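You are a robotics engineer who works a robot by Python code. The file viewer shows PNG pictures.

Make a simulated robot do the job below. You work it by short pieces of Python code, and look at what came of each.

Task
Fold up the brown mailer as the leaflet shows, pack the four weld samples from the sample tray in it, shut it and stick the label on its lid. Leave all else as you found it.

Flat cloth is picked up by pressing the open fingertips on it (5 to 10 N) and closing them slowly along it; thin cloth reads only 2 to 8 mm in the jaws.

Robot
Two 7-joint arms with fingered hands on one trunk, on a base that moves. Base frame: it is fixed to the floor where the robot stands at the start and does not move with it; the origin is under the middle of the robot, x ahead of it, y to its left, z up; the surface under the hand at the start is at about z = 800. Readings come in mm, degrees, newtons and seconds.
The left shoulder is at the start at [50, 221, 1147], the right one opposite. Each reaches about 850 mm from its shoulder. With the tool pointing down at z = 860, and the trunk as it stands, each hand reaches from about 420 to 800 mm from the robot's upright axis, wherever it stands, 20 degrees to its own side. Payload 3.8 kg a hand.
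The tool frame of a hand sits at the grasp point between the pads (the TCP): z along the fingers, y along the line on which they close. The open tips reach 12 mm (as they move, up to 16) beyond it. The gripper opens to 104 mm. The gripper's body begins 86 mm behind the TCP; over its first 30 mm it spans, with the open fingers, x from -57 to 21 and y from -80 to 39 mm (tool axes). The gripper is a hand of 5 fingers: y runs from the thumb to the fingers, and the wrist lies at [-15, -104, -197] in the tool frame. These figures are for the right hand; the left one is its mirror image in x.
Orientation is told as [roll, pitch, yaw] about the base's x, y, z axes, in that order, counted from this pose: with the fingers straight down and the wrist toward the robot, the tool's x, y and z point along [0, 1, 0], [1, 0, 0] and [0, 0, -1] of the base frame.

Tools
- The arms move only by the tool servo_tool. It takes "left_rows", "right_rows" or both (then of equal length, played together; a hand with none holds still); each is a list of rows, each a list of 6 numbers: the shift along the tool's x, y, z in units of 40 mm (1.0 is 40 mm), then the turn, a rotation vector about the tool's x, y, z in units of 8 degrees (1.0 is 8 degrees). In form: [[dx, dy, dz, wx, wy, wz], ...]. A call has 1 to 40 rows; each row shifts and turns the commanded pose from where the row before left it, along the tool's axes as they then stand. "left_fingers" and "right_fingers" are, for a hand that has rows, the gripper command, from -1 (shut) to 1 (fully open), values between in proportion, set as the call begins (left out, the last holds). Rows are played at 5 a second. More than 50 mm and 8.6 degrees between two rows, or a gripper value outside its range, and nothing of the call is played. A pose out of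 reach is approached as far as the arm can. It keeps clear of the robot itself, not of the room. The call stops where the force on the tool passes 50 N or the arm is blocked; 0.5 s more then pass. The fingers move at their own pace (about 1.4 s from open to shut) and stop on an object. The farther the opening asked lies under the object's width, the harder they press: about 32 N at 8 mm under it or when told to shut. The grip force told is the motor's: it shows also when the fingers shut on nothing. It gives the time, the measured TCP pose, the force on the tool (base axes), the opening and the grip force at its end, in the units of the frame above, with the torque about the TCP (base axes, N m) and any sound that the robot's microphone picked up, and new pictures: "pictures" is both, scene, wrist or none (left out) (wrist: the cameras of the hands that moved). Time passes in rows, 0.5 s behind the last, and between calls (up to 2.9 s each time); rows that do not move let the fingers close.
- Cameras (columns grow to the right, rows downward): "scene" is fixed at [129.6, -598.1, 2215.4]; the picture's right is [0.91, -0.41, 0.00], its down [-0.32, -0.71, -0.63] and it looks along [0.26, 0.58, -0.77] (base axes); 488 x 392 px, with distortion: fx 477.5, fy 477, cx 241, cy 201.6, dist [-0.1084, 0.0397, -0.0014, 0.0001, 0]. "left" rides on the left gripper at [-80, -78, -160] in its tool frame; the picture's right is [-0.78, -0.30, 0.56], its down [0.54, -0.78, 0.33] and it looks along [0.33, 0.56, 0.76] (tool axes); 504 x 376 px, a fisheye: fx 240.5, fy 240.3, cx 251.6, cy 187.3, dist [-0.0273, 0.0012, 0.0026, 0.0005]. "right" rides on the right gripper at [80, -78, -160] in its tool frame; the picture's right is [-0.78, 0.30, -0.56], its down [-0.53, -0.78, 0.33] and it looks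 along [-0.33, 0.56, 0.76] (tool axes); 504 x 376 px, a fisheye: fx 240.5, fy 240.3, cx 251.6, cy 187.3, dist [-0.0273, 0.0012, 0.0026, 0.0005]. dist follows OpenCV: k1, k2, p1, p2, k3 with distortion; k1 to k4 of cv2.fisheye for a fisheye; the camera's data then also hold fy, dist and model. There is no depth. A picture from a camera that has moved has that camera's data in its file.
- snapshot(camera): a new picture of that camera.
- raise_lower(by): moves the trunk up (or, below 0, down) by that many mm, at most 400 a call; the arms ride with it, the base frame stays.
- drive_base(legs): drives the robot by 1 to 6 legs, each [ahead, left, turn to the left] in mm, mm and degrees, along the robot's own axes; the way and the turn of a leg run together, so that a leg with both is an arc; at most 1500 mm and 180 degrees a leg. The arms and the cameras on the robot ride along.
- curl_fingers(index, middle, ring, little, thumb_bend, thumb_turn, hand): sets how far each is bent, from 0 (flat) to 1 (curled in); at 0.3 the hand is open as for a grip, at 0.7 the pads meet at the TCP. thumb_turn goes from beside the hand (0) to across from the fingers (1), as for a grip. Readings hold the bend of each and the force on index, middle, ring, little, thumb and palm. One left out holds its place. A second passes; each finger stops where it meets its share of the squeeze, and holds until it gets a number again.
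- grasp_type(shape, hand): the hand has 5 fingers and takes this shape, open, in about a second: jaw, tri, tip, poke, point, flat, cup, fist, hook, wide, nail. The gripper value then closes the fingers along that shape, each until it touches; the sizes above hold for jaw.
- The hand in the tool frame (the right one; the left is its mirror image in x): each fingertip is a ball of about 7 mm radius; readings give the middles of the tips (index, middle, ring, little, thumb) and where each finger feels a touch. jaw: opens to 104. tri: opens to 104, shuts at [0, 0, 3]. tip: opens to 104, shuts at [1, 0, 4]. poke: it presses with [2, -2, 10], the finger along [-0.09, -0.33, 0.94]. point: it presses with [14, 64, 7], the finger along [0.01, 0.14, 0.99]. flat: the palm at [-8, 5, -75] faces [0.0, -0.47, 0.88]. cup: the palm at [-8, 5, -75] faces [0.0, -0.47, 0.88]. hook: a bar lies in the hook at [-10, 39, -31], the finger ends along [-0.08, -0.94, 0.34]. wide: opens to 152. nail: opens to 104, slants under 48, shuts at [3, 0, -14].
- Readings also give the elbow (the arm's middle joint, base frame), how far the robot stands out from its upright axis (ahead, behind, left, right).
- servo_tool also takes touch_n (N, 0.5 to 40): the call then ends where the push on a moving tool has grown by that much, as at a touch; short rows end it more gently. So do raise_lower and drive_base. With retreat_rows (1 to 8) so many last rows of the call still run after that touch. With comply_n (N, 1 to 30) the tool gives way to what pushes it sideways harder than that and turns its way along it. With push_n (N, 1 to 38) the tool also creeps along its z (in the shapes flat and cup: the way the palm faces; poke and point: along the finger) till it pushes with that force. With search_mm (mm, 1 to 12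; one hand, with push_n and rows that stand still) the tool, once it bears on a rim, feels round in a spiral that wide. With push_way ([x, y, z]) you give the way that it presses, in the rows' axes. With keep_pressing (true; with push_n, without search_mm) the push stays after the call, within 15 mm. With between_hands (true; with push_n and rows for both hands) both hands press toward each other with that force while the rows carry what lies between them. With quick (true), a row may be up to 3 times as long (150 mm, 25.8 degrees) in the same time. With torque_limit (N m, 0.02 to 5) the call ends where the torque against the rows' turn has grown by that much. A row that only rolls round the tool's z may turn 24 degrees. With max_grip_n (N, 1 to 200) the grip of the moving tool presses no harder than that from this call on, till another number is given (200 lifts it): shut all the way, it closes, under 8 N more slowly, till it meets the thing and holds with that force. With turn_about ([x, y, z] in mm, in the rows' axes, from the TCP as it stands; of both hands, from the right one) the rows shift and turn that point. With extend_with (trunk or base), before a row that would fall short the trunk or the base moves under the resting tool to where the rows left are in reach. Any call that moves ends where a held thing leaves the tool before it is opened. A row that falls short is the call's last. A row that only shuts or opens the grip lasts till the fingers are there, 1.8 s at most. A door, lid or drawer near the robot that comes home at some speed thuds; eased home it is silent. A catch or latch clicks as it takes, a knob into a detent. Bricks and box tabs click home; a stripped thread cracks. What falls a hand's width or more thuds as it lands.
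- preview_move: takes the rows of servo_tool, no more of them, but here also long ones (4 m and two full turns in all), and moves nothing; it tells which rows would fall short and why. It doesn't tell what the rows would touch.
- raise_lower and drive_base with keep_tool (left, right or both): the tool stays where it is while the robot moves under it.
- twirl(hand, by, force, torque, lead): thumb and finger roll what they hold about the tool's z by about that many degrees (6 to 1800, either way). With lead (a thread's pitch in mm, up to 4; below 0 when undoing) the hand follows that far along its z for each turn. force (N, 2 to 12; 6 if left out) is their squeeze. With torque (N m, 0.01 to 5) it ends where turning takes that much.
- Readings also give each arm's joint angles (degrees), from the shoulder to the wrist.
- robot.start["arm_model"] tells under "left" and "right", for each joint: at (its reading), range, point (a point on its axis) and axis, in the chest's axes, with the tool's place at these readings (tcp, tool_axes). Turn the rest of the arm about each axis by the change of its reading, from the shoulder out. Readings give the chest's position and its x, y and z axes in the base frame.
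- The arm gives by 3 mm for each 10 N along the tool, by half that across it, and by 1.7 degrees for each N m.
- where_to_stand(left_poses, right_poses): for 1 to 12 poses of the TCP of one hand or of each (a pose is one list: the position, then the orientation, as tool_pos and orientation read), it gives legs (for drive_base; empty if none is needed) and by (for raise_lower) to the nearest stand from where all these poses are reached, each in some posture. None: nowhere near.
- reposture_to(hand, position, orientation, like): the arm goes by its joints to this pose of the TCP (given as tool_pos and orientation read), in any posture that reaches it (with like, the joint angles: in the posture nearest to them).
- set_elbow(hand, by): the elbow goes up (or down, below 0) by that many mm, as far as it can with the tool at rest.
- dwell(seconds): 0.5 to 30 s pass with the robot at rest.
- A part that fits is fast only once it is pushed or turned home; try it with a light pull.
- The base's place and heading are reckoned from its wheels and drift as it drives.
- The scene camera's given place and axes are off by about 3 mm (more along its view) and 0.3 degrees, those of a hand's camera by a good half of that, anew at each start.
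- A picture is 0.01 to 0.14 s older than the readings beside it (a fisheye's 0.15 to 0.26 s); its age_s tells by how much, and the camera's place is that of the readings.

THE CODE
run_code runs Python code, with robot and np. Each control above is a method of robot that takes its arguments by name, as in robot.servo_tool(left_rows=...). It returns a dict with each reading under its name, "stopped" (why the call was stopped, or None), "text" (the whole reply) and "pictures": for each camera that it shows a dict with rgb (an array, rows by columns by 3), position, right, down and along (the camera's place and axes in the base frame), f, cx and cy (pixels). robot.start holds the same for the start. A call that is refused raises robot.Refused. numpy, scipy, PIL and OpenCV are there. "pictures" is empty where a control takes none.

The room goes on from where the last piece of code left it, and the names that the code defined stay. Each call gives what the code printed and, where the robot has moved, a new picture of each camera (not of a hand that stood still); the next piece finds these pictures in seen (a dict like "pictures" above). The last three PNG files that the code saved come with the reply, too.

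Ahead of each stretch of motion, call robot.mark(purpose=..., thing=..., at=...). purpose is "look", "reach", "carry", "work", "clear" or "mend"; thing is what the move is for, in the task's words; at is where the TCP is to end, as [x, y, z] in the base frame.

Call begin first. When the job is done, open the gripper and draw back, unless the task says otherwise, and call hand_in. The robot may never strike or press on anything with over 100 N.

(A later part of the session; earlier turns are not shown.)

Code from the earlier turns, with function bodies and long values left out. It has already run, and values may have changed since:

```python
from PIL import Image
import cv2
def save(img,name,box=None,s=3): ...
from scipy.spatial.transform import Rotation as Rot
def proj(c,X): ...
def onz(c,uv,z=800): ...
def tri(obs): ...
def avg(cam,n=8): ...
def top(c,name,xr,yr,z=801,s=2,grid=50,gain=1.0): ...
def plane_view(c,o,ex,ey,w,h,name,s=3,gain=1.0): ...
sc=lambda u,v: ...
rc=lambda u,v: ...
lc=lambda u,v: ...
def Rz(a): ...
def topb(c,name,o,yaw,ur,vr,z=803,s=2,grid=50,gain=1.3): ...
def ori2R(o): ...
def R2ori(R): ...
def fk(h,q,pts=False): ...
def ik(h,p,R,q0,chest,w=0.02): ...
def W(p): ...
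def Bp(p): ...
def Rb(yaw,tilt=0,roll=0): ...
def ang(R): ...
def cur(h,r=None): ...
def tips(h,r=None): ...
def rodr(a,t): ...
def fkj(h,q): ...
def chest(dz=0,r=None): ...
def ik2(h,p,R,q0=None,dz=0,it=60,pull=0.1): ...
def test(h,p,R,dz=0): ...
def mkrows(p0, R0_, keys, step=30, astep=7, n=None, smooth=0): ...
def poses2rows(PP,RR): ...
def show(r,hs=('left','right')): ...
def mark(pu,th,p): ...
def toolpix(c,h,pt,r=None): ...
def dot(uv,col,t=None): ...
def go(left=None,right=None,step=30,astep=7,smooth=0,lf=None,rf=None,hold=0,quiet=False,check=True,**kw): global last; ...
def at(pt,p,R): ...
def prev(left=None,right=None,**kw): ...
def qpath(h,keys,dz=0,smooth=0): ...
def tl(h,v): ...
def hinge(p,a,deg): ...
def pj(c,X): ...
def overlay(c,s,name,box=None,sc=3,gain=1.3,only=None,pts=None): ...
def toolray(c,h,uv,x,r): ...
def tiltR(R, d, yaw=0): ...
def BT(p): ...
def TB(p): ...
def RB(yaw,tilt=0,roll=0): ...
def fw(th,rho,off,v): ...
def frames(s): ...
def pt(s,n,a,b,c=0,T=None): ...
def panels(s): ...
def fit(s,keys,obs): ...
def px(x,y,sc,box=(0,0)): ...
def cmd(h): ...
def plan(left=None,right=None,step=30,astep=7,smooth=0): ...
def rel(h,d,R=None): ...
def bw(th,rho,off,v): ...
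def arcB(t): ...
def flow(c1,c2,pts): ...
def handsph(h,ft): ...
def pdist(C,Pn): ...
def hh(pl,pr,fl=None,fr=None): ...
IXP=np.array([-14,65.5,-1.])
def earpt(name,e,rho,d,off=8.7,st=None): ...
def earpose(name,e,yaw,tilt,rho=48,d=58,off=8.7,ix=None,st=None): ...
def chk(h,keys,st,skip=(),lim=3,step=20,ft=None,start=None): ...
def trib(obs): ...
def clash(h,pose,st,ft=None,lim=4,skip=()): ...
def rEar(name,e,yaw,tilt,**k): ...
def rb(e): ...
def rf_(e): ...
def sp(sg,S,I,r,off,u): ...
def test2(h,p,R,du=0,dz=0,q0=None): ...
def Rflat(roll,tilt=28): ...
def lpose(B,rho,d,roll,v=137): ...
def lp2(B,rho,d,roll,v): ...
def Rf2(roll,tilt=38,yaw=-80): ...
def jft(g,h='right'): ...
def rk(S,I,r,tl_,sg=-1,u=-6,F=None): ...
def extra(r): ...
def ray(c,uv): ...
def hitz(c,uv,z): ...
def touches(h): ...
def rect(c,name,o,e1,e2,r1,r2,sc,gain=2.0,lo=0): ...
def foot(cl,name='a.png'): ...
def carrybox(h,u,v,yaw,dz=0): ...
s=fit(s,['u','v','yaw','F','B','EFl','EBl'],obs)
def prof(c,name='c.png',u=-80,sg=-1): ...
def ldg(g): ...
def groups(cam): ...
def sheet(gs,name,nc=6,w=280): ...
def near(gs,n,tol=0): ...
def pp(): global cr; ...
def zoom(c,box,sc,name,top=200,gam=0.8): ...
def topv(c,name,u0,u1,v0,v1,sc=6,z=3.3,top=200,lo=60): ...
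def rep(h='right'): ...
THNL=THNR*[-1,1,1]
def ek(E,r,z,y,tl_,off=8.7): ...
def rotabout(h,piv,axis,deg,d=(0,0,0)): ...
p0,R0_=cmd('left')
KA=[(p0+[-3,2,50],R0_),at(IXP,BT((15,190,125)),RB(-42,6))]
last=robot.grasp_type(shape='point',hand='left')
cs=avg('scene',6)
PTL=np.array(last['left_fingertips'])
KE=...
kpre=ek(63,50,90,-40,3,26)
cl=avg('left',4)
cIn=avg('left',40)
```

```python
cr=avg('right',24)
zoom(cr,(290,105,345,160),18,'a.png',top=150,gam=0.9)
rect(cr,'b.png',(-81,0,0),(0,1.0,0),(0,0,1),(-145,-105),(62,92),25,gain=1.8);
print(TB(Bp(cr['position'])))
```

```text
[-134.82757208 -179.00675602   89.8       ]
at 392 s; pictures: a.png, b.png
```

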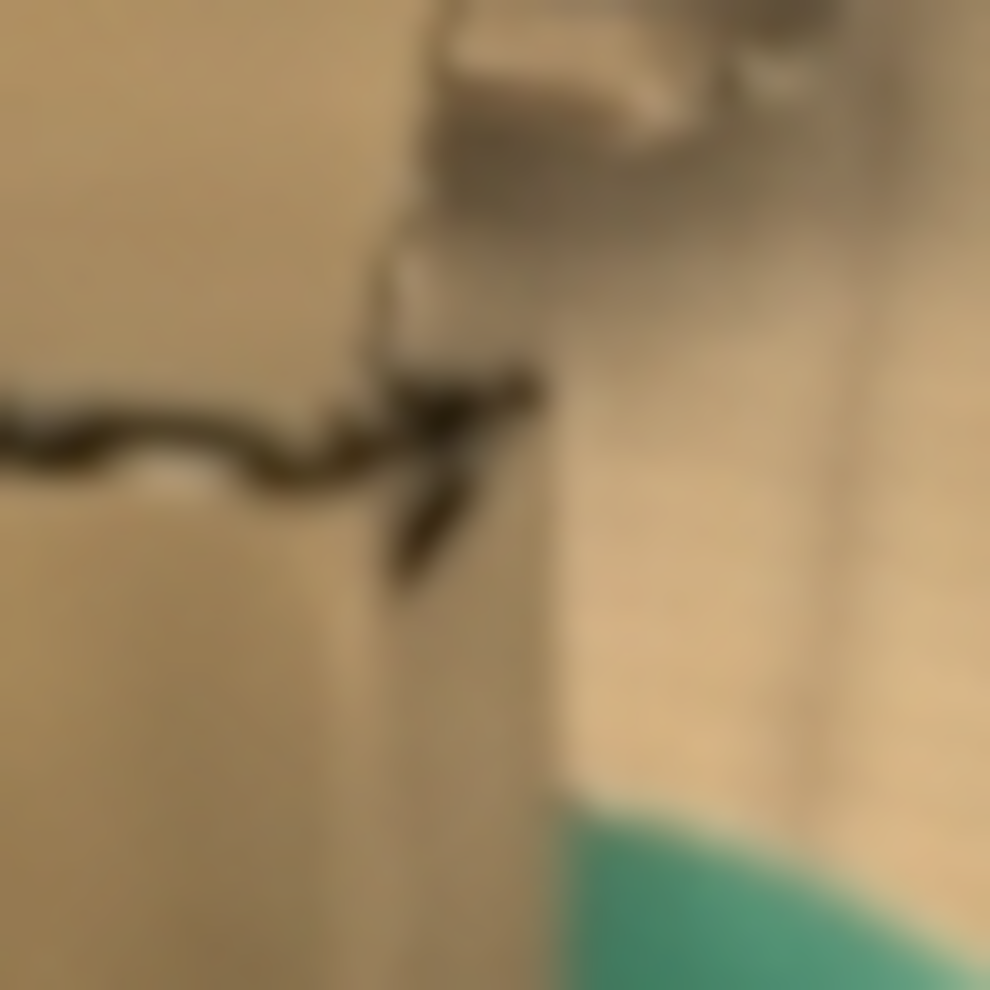

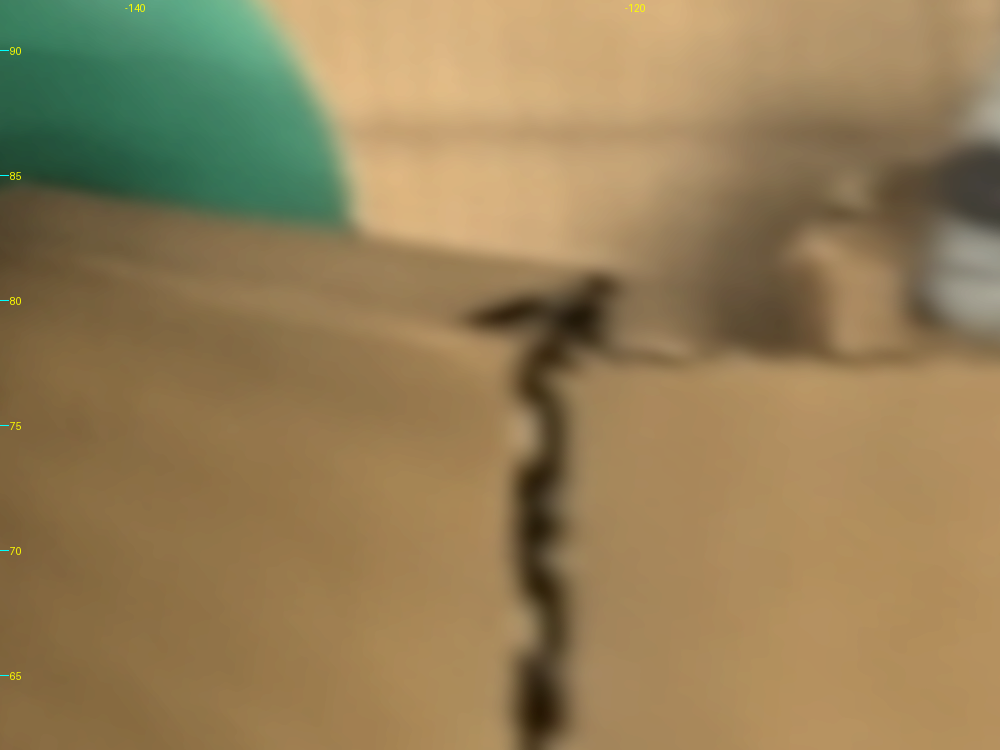

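```python
mark('work','right inner wall: tabs into the slots',cur('right')[0])
def fz(c): 
    a=cv2.resize(c['rgb'][60:105,400:470].astype(np.float32),None,fx=12,fy=12,interpolation=cv2.INTER_LANCZOS4);return np.clip((np.clip(a,0,None)/110)**.8*255,0,255).astype(np.uint8)
def rz(c):
    im=rect(c,'t.png',(-81,0,0),(0,1.0,0),(0,0,1),(-140,-112),(68,86),30,gain=1.8);return np.array(Image.open('t.png'))[:540,:840]
A=[np.hstack([fz(cIn),rz(cr)])]
go(right=[rel('right',(0,0,-9))],step=3,hold=2,quiet=True,max_grip_n=12);rep()
c1=avg('left',30);cr=avg('right',12);A.append(np.hstack([fz(c1),rz(cr)]))
Image.fromarray(np.vstack(A)).save('a.png')
```

```text
[0.7, 0.67, 0.57, 0.55, 0.63, 1.0] [3.7, 3.9, 0.1, 0.0, 14.4, 16.8] gap 6.4 [[37.0, -117.6, 16.0], [50.5, -117.7, 25.1], [39.5, -125.7, 24.5]] F [-3.2 -2.5 30.2] TCP [  38.  -120.1   22.4]
at 394 s; pictures: scene, left, t.png, a.png
```

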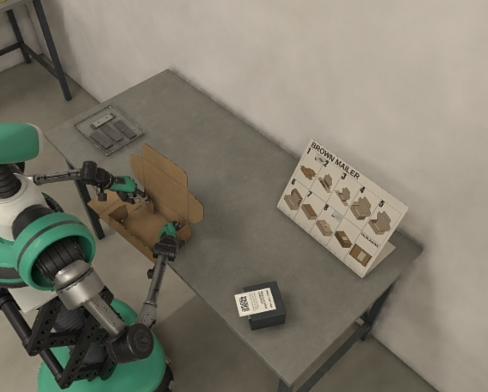

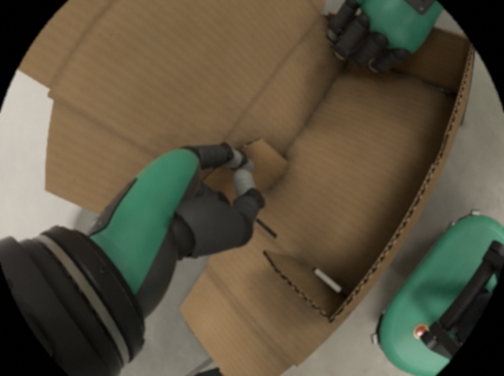

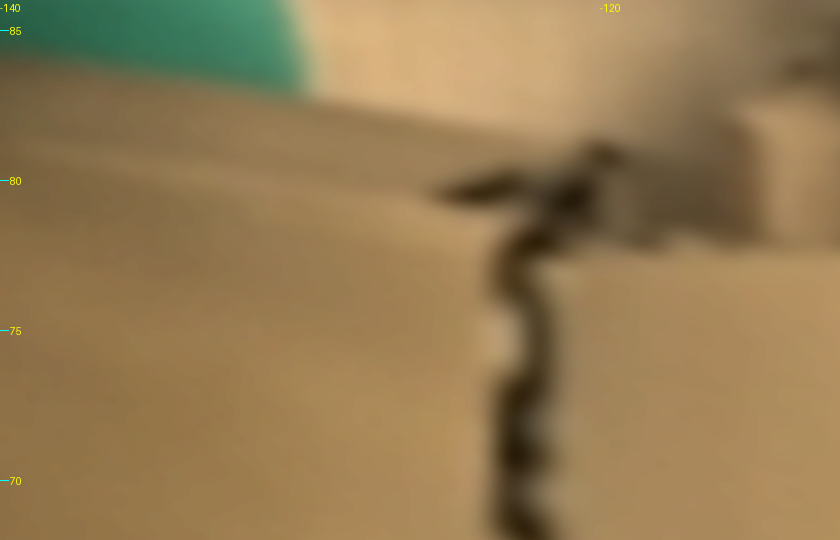

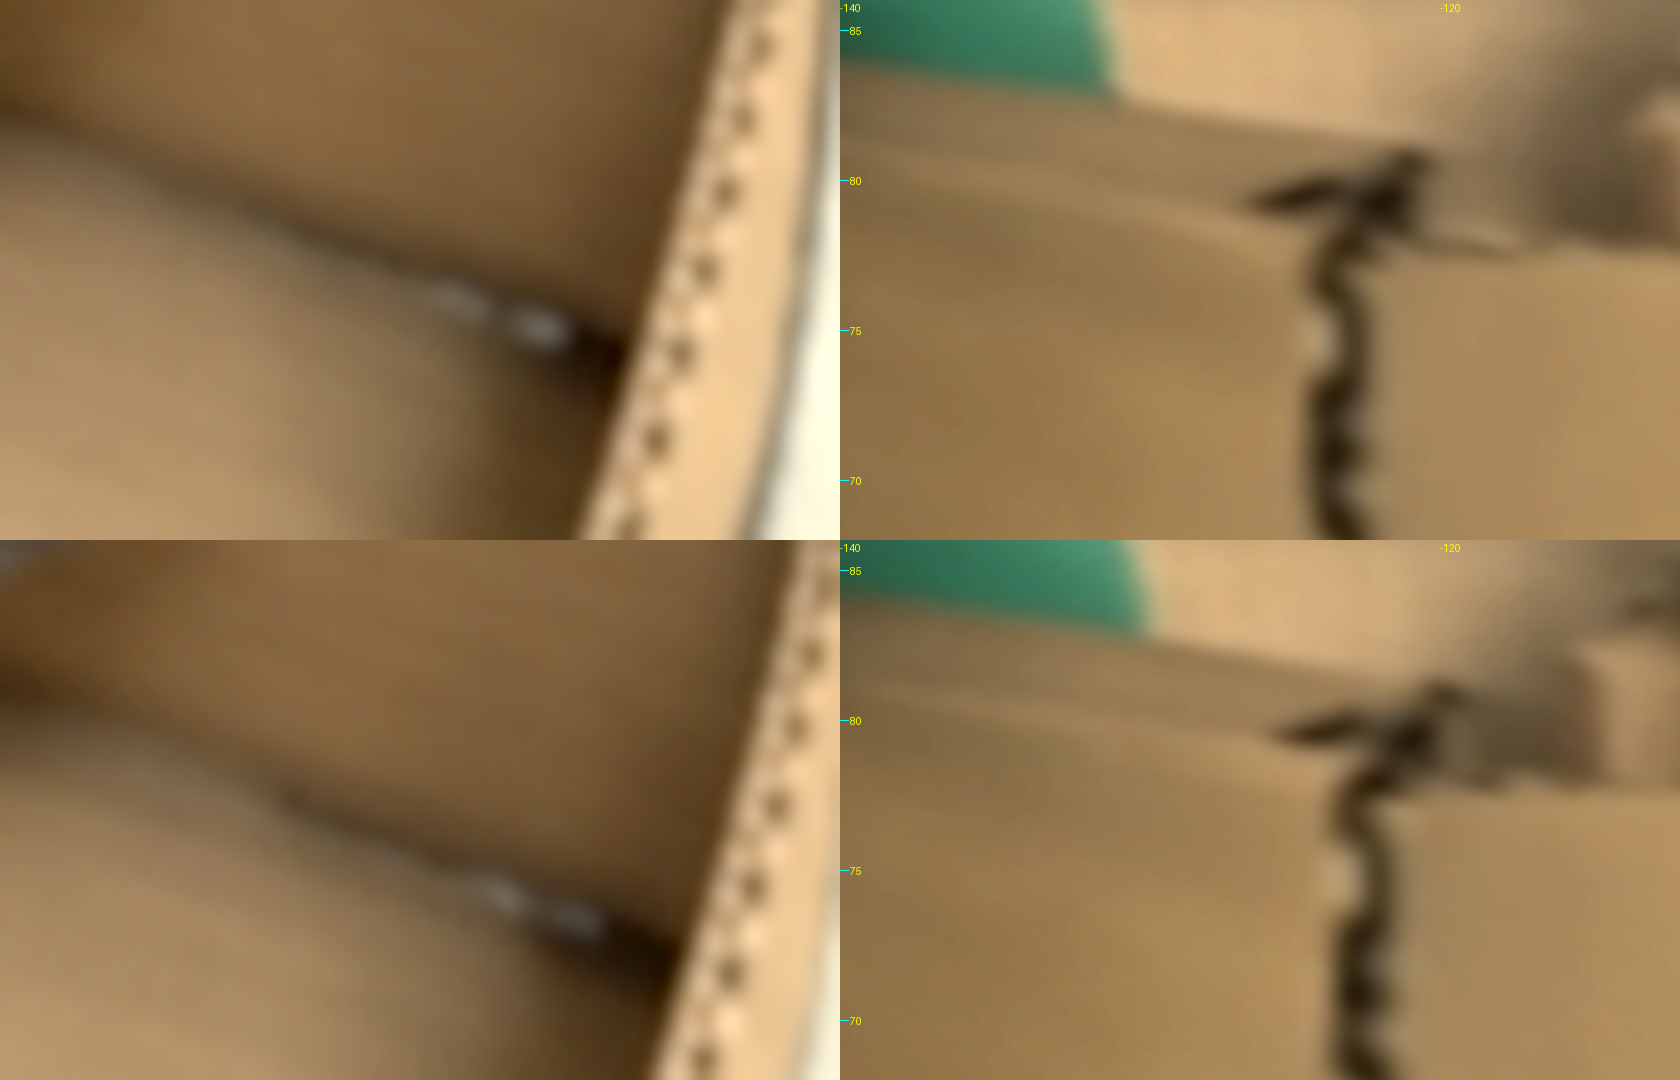

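```python
last=robot.curl_fingers(index=0.655,middle=0.645,hand='right');rep()
go(right=[rel('right',(0,0,19))],step=4,hold=2,quiet=True,max_grip_n=200);rep()
c2=avg('left',20);cr=avg('right',8);A=[A[1],np.hstack([fz(c2),rz(cr)])]
Image.fromarray(np.vstack(A)).save('a.png')
```

```text
[0.65, 0.64, 0.57, 0.55, 0.64, 1.0] [0.0, 0.4, 0.0, 0.0, 11.0, 22.4] gap 12.0 [[49.9, -114.7, 23.5], [38.2, -124.9, 23.6]] F [-2.2 -3.2 28.5] TCP [  36.8 -121.1   21.2]
 [0.65, 0.65, 0.57, 0.55, 0.65, 1.0] [0.0, 2.4, 0.0, 0.0, 5.4, 3.7] gap 9.0 [[49.0, -115.2, 29.7], [36.2, -124.5, 28.4]] F [ 1.  -0.1 -0.4] TCP [  36.8 -122.9   26.8]
at 397 s; pictures: scene, right, left, t.png, a.png
```

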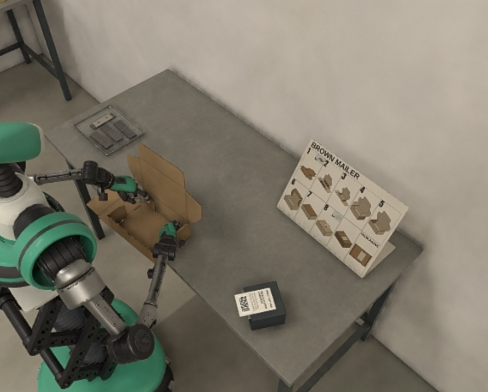

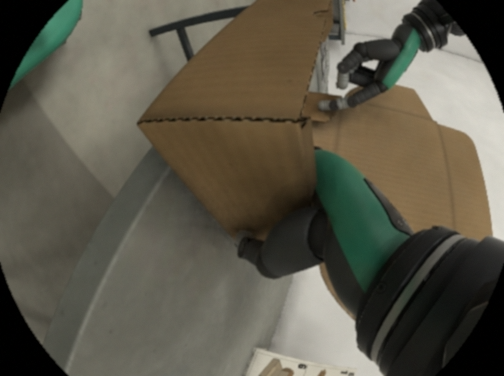

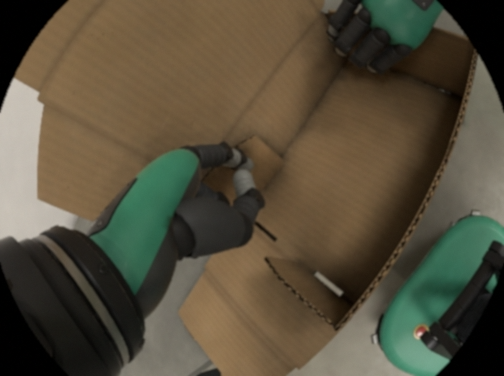

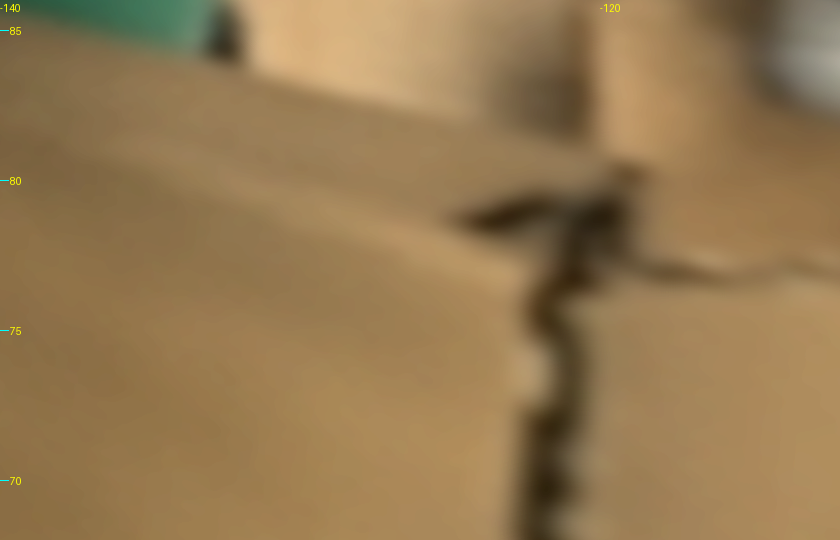

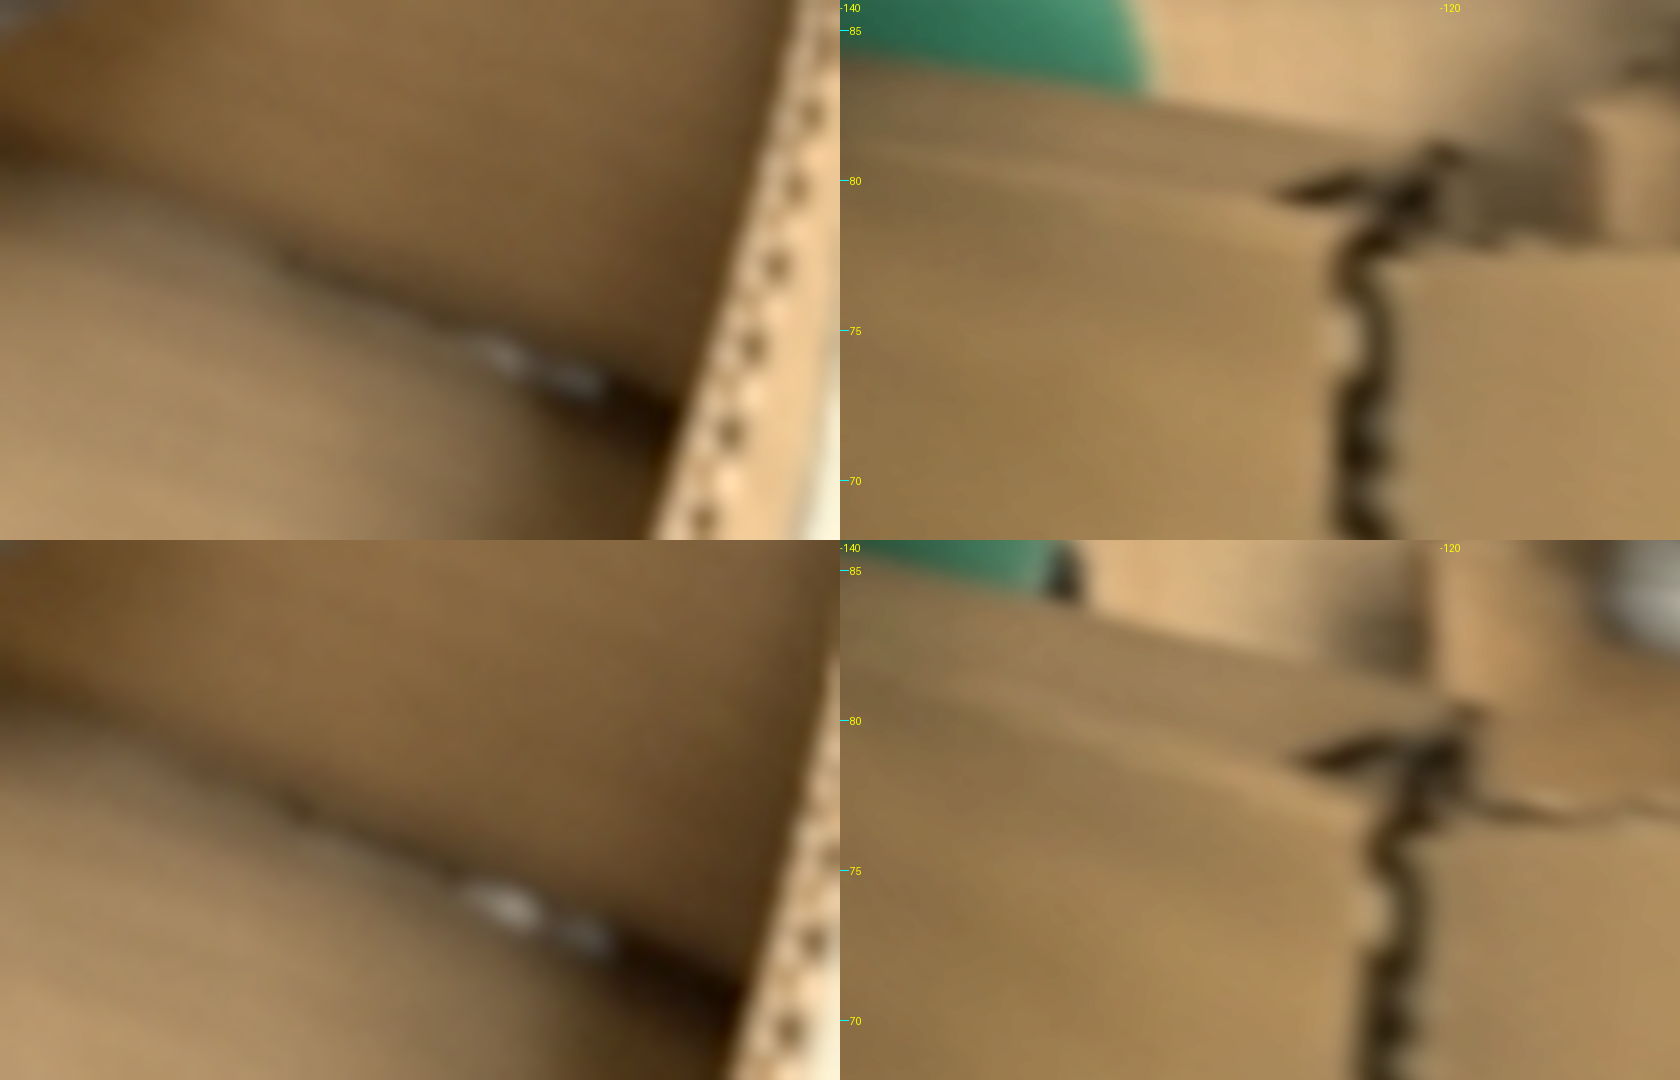

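```python
last=robot.curl_fingers(index=0.59,middle=0.56,ring=0.54,hand='right');rep();print(last['right_fingertips'])
go(right=[rel('right',(0,0,-6))],step=3,hold=1,quiet=True);rep();print(last['right_fingertips'])
c2=avg('left',20);cr=avg('right',8);A=[A[1],np.hstack([fz(c2),rz(cr)])]
Image.fromarray(np.vstack(A)).save('a.png')
```

```text
[0.56, 0.56, 0.54, 0.55, 0.65, 1.0] [1.0, 0.0, 0.1, 0.1, 5.1, 3.7] gap 17.7 [[37.5, -104.4, 16.8], [35.7, -125.2, 28.0]] F [ 1.4 -0.6  1. ] TCP [  36.8 -123.4   26.7]
[[6.9, 25.4, 5.6], [-8.7, 24.8, 5.1], [-26.7, 27.7, 0.3], [-42.5, 29.1, -11.6], [-1.5, -6.6, -0.3]]
 [0.56, 0.56, 0.54, 0.55, 0.65, 1.0] [0.7, 0.0, 0.0, 0.0, 6.1, 9.5] gap 17.2 [[38.0, -105.7, 13.2], [37.9, -124.5, 25.2]] F [ 3.8 -2.5  9.8] TCP [  37.9 -123.2   23.5]
[[6.7, 24.0, 5.5], [-8.7, 24.8, 5.1], [-26.7, 27.7, 0.3], [-42.5, 29.1, -11.6], [-1.5, -6.6, -0.3]]
at 399 s; pictures: scene, right, t.png, a.png
```

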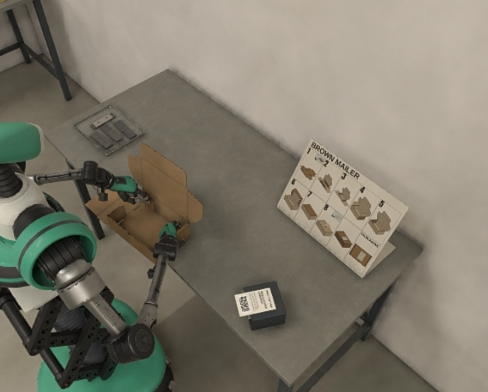

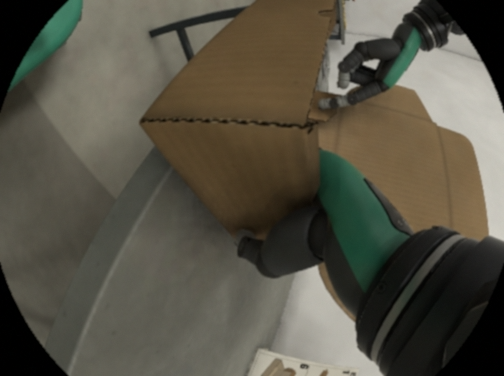

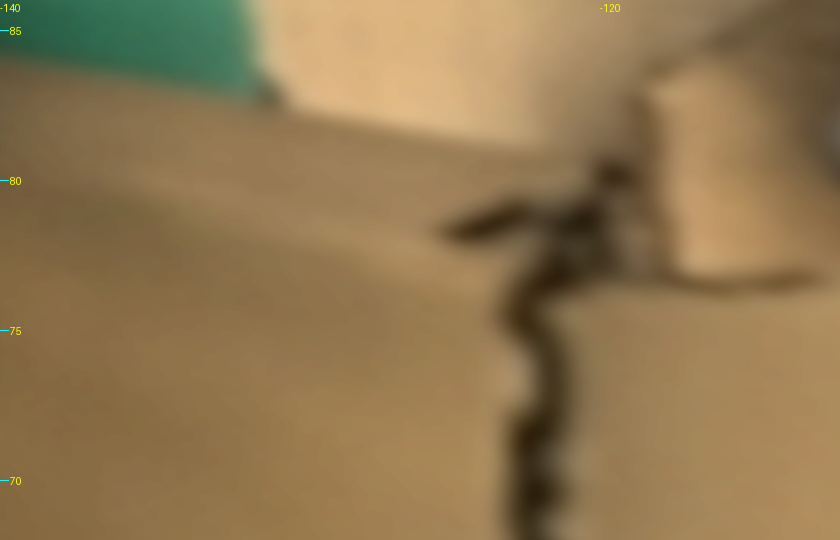

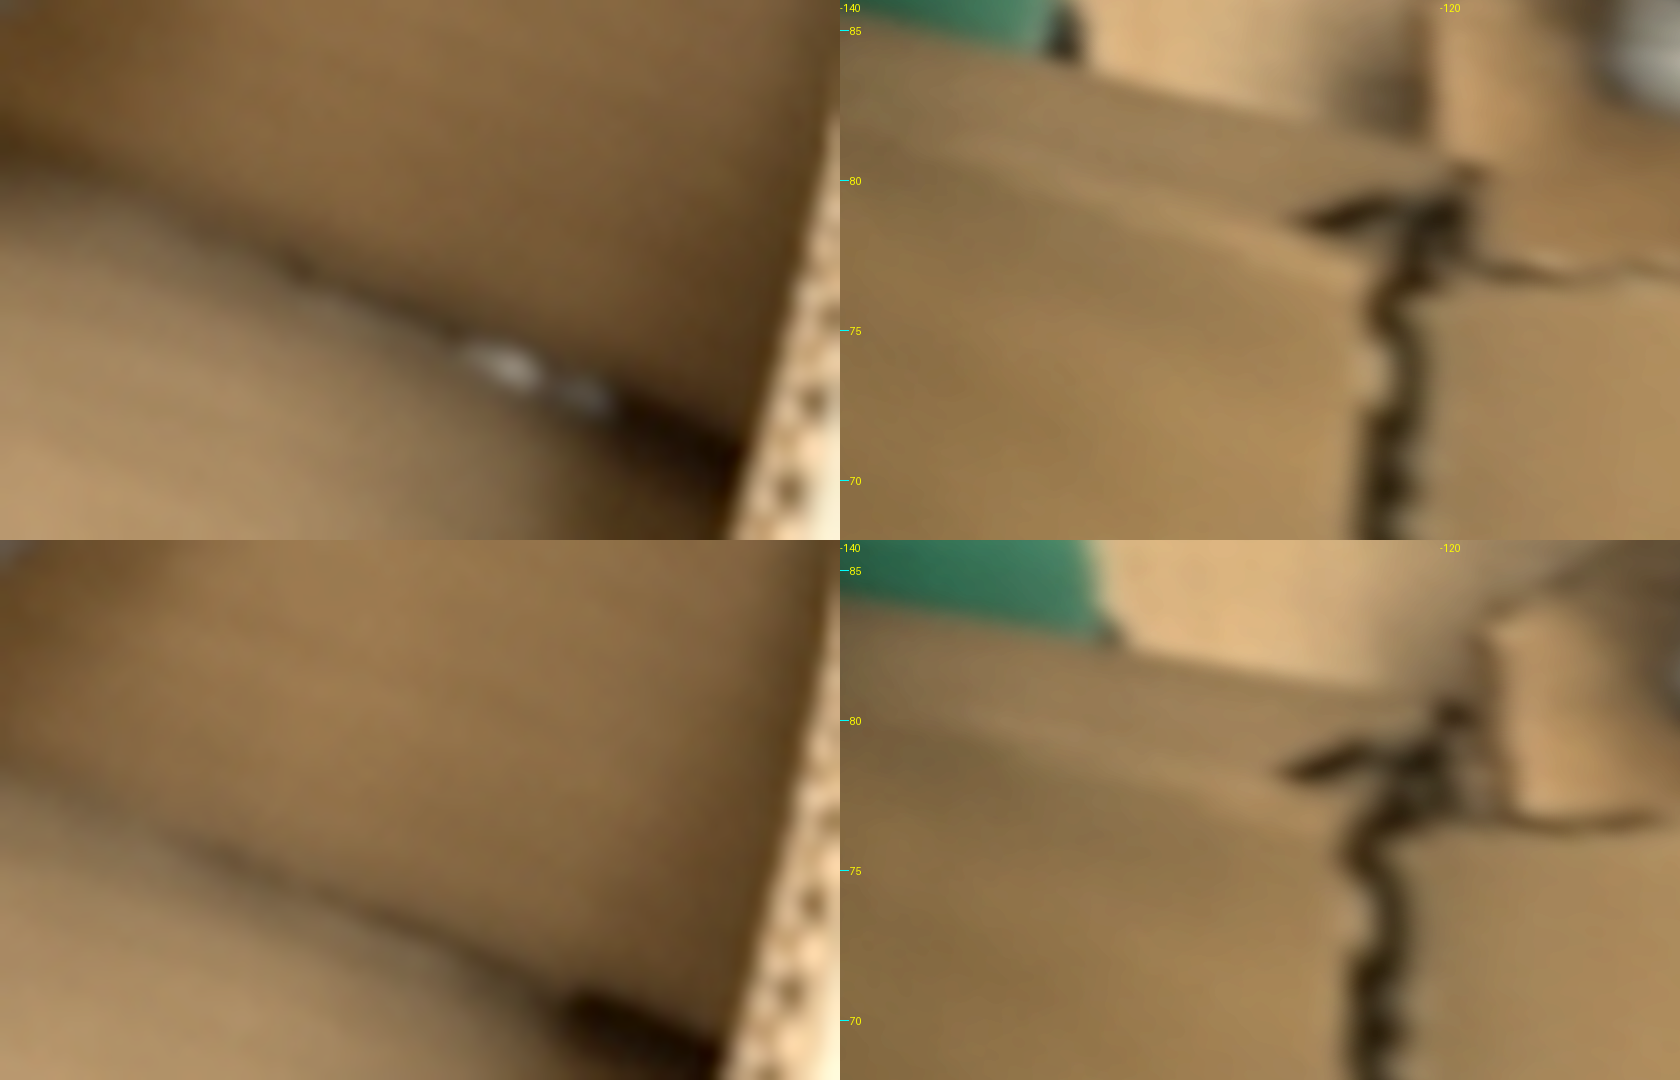

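```python
A=[]
def shot():
    c2=avg('left',12);cr=avg('right',6);A.append(cv2.resize(np.hstack([fz(c2),rz(cr)]),None,fx=.6,fy=.6,interpolation=cv2.INTER_AREA))
for bi,bm in ((0.63,0.60),(0.67,0.63),(0.70,0.66),(0.73,0.69)):
    last=robot.curl_fingers(index=bi,middle=bm,hand='right');rep();print('   ',last['right_fingertips'][0],last['right_fingertips'][1],last['right_fingertips'][4]);shot()
    if extra(last): break
Image.fromarray(np.vstack(A)).save('a.png')
```

```text
[0.6, 0.6, 0.54, 0.55, 0.65, 1.0] [2.2, 0.0, 0.1, 0.1, 6.6, 8.6] gap 12.3 [[37.3, -110.2, 15.3], [37.6, -124.5, 25.0]] F [ 3.4 -1.8  8.6] TCP [  37.2 -122.4   23.8]
    [6.4, 18.1, 4.5] [-11.7, 20.2, 4.4] [-1.5, -6.6, -0.3]
 [0.63, 0.62, 0.54, 0.55, 0.65, 1.0] [4.0, 0.4, 0.0, 0.1, 8.1, 8.8] gap 9.3 [[37.1, -111.9, 15.2], [50.2, -112.8, 26.2], [37.2, -123.9, 25.0]] F [ 2.8 -0.8  8.3] TCP [  37.2 -122.2   23.7]
    [6.6, 14.8, 4.9] [-11.6, 17.1, 5.3] [-0.2, -7.9, 0.1]
 [0.66, 0.67, 0.54, 0.55, 0.63, 1.0] [2.6, 6.2, 0.0, 0.1, 10.9, 9.1] gap 7.6 [[34.8, -115.4, 14.2], [48.2, -114.7, 28.0], [37.2, -124.4, 25.1]] F [2.8 0.3 7.9] TCP [  35.9 -119.8   23.1]
    [6.9, 10.8, 4.3] [-13.6, 11.2, 4.0] [-2.1, -9.9, -0.5]
 [0.69, 0.68, 0.54, 0.55, 0.63, 1.0] [3.4, 8.1, 0.0, 0.1, 12.8, 7.5] gap 6.2 [[34.9, -116.5, 16.4], [47.6, -116.7, 25.2], [36.5, -124.5, 24.7]] F [2.3 0.8 7.7] TCP [  36.1 -119.4   23.4]
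    [5.6, 8.2, 3.8] [-10.4, 8.7, 4.8] [-0.9, -10.8, 0.4]
at 404 s; pictures: scene, right, t.png, a.png
```

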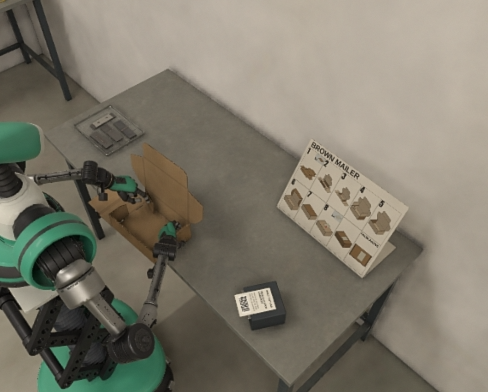

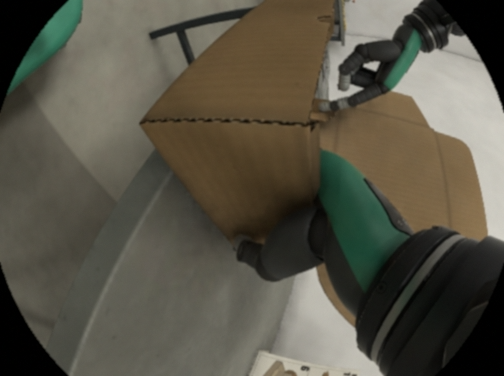

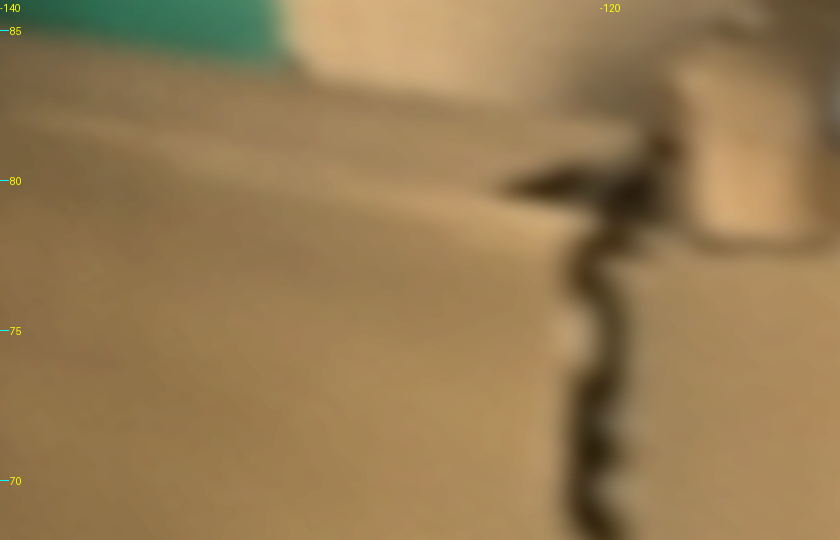

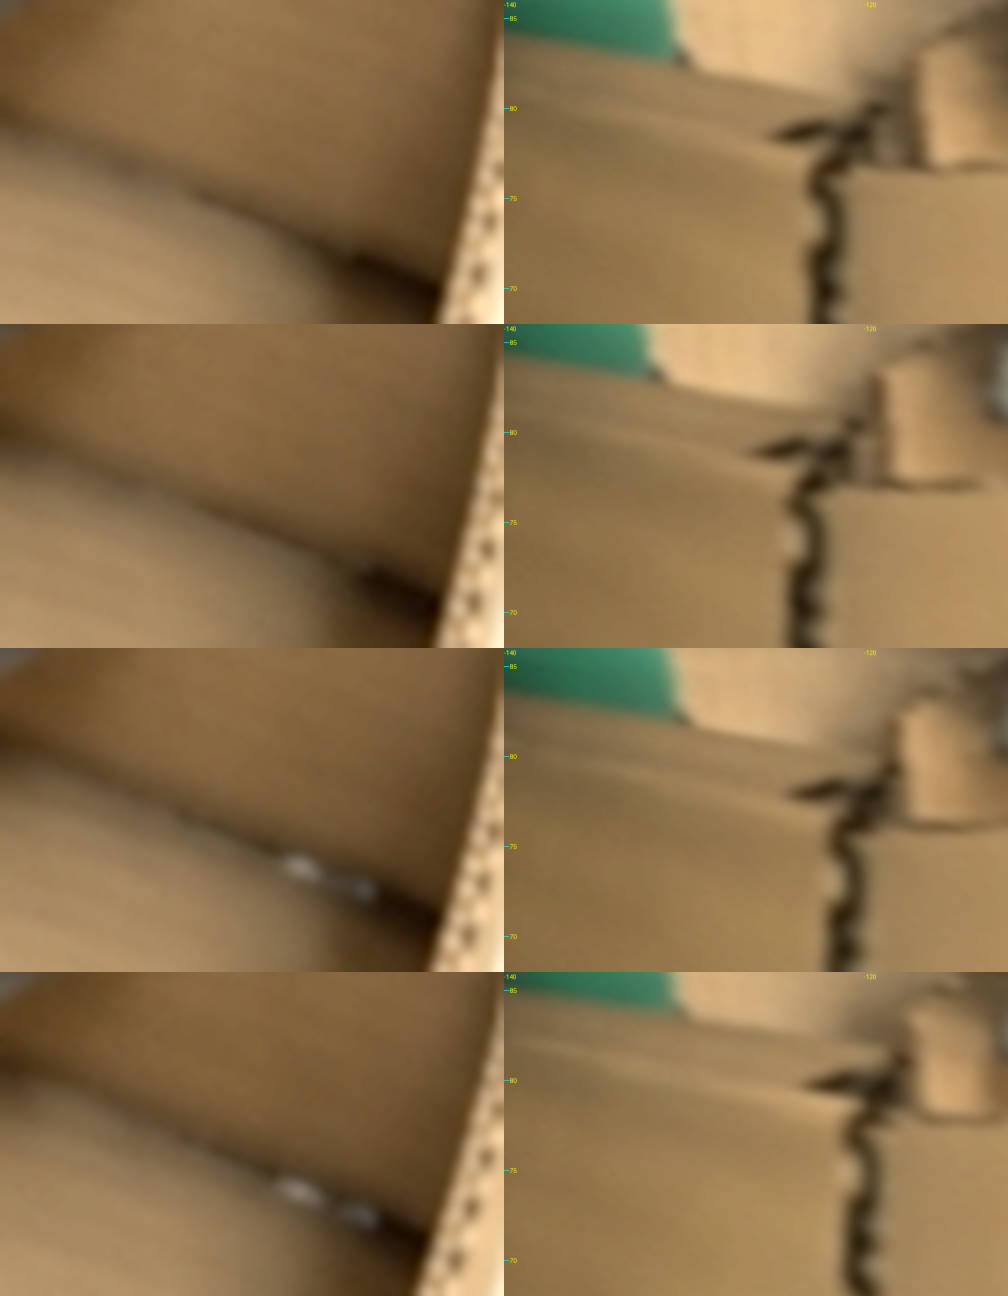

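```python
A=[]
go(right=[rel('right',(0,0,-6))],step=3,hold=1,quiet=True);rep()
last=robot.curl_fingers(index=0.62,middle=0.60,thumb_bend=0.61,hand='right');rep();shot()
for i in range(3):
    go(right=[rel('right',(0,0,-5))],step=2.5,hold=1,quiet=True);rep();shot()
    if extra(last) or last['right_ft_force'][2]>39: break
Image.fromarray(np.vstack(A)).save('a.png')
```

```text
[0.7, 0.68, 0.54, 0.55, 0.62, 1.0] [3.7, 8.1, 0.1, 0.0, 13.3, 11.6] gap 6.4 [[34.7, -117.0, 15.7], [46.7, -116.6, 25.6], [36.7, -125.9, 24.3]] F [ 2.1  2.1 17.5] TCP [  35.9 -119.6   22.6]
 [0.62, 0.6, 0.54, 0.55, 0.64, 1.0] [0.0, 0.0, 0.0, 0.0, 5.6, 15.3] gap 15.1 [[37.6, -127.3, 22.9]] F [ 1.   1.2 15.7] TCP [  35.6 -121.    21.2]
['heard: click, click'] [0.62, 0.6, 0.54, 0.55, 0.66, 1.0] [0.7, 0.1, 0.0, 0.1, 9.4, 23.3] gap 14.3 [[38.3, -105.4, 3.7], [37.4, -127.3, 20.6]] F [-2.3 -1.6 25.2] TCP [  36.  -122.2   20.3]
at 407 s; pictures: scene, right, t.png, a.png
```

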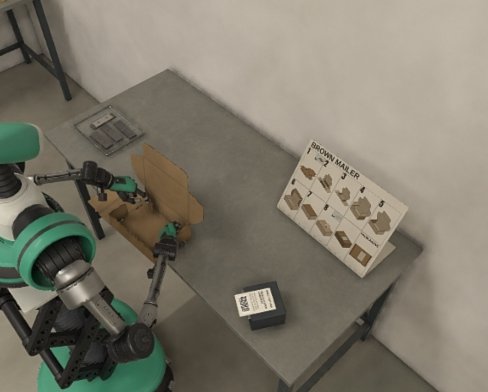

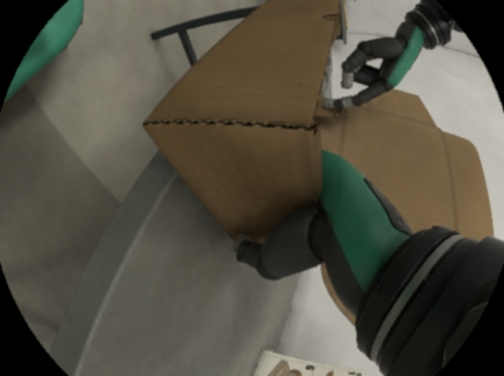

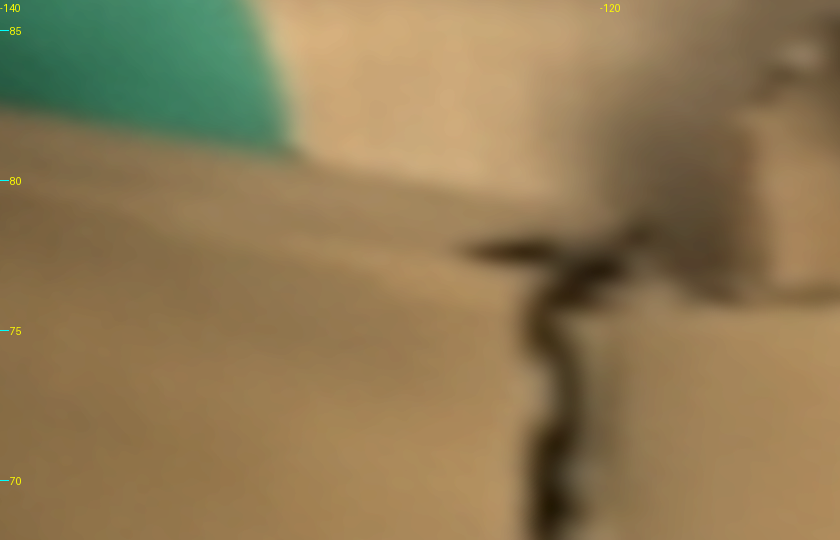

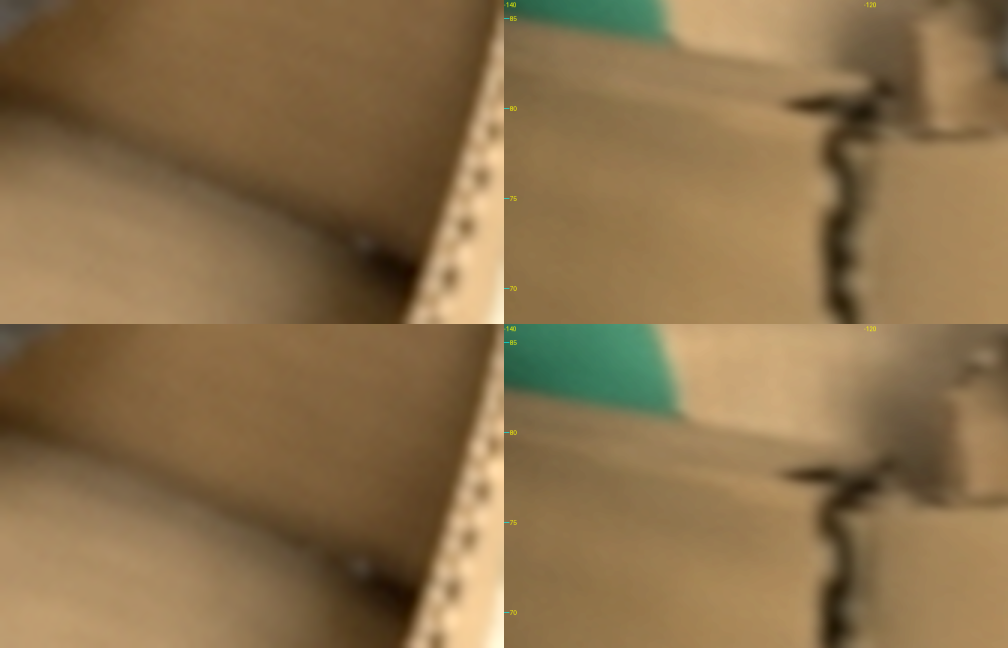

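```python
p0,R0_=cmd('left')
mark('reach','left side wall of the mailer',at(THNL,BT((-90,290,-13)),RB(-55,35))[0])
KA=[ek(135,50,62,-28,0,8.7),ek(110,50,100,-34,2,12),at(THNL,BT((-85,235,85)),RB(-52,22))]
go(left=KA,right=[rel('right',(0,0,6))],step=26,smooth=1);rep()
last=robot.grasp_type(shape='nail',hand='left');print(extra(last))
cl=avg('left',6);cs=avg('scene',6);cr=avg('right',6);s.update(EBl=88,B=87)
overlay(cl,s,'a.png',sc=2.5,gain=1.4,only=['base','F','Sl','stl','Il','B','EBl','EFl']);overlay(cs,s,'b.png',box=(70,110,270,310),sc=5)
```

```text
t 409.9 stopped None
left [-250.9  198.6   84. ] [-47.4  22.    0. ] F [-0.6  0.6 -0.4] gap 95.9 ff [0.1, 0.0, 0.0, 0.0, 0.0, 0.1] q [-44, 30, 17, 133, 79, -46, -58]
right [-124.4 -123.6   20. ] [ 89.2  -2.4 -41.7] F [-0.1  1.4 12.3] gap 14.0 ff [0.0, 0.0, 0.0, 0.0, 3.3, 14.3] q [3, 46, -36, 113, 44, -33, -68]
 [0.62, 0.6, 0.54, 0.55, 0.6, 1.0] [0.0, 0.0, 0.0, 0.0, 3.3, 14.3] gap 14.0 [[34.5, -122.6, 22.1]] F [-0.1  1.4 12.3] TCP [  36.  -120.1   20. ]
[]
at 411 s; pictures: scene, left, a.png, b.png
```

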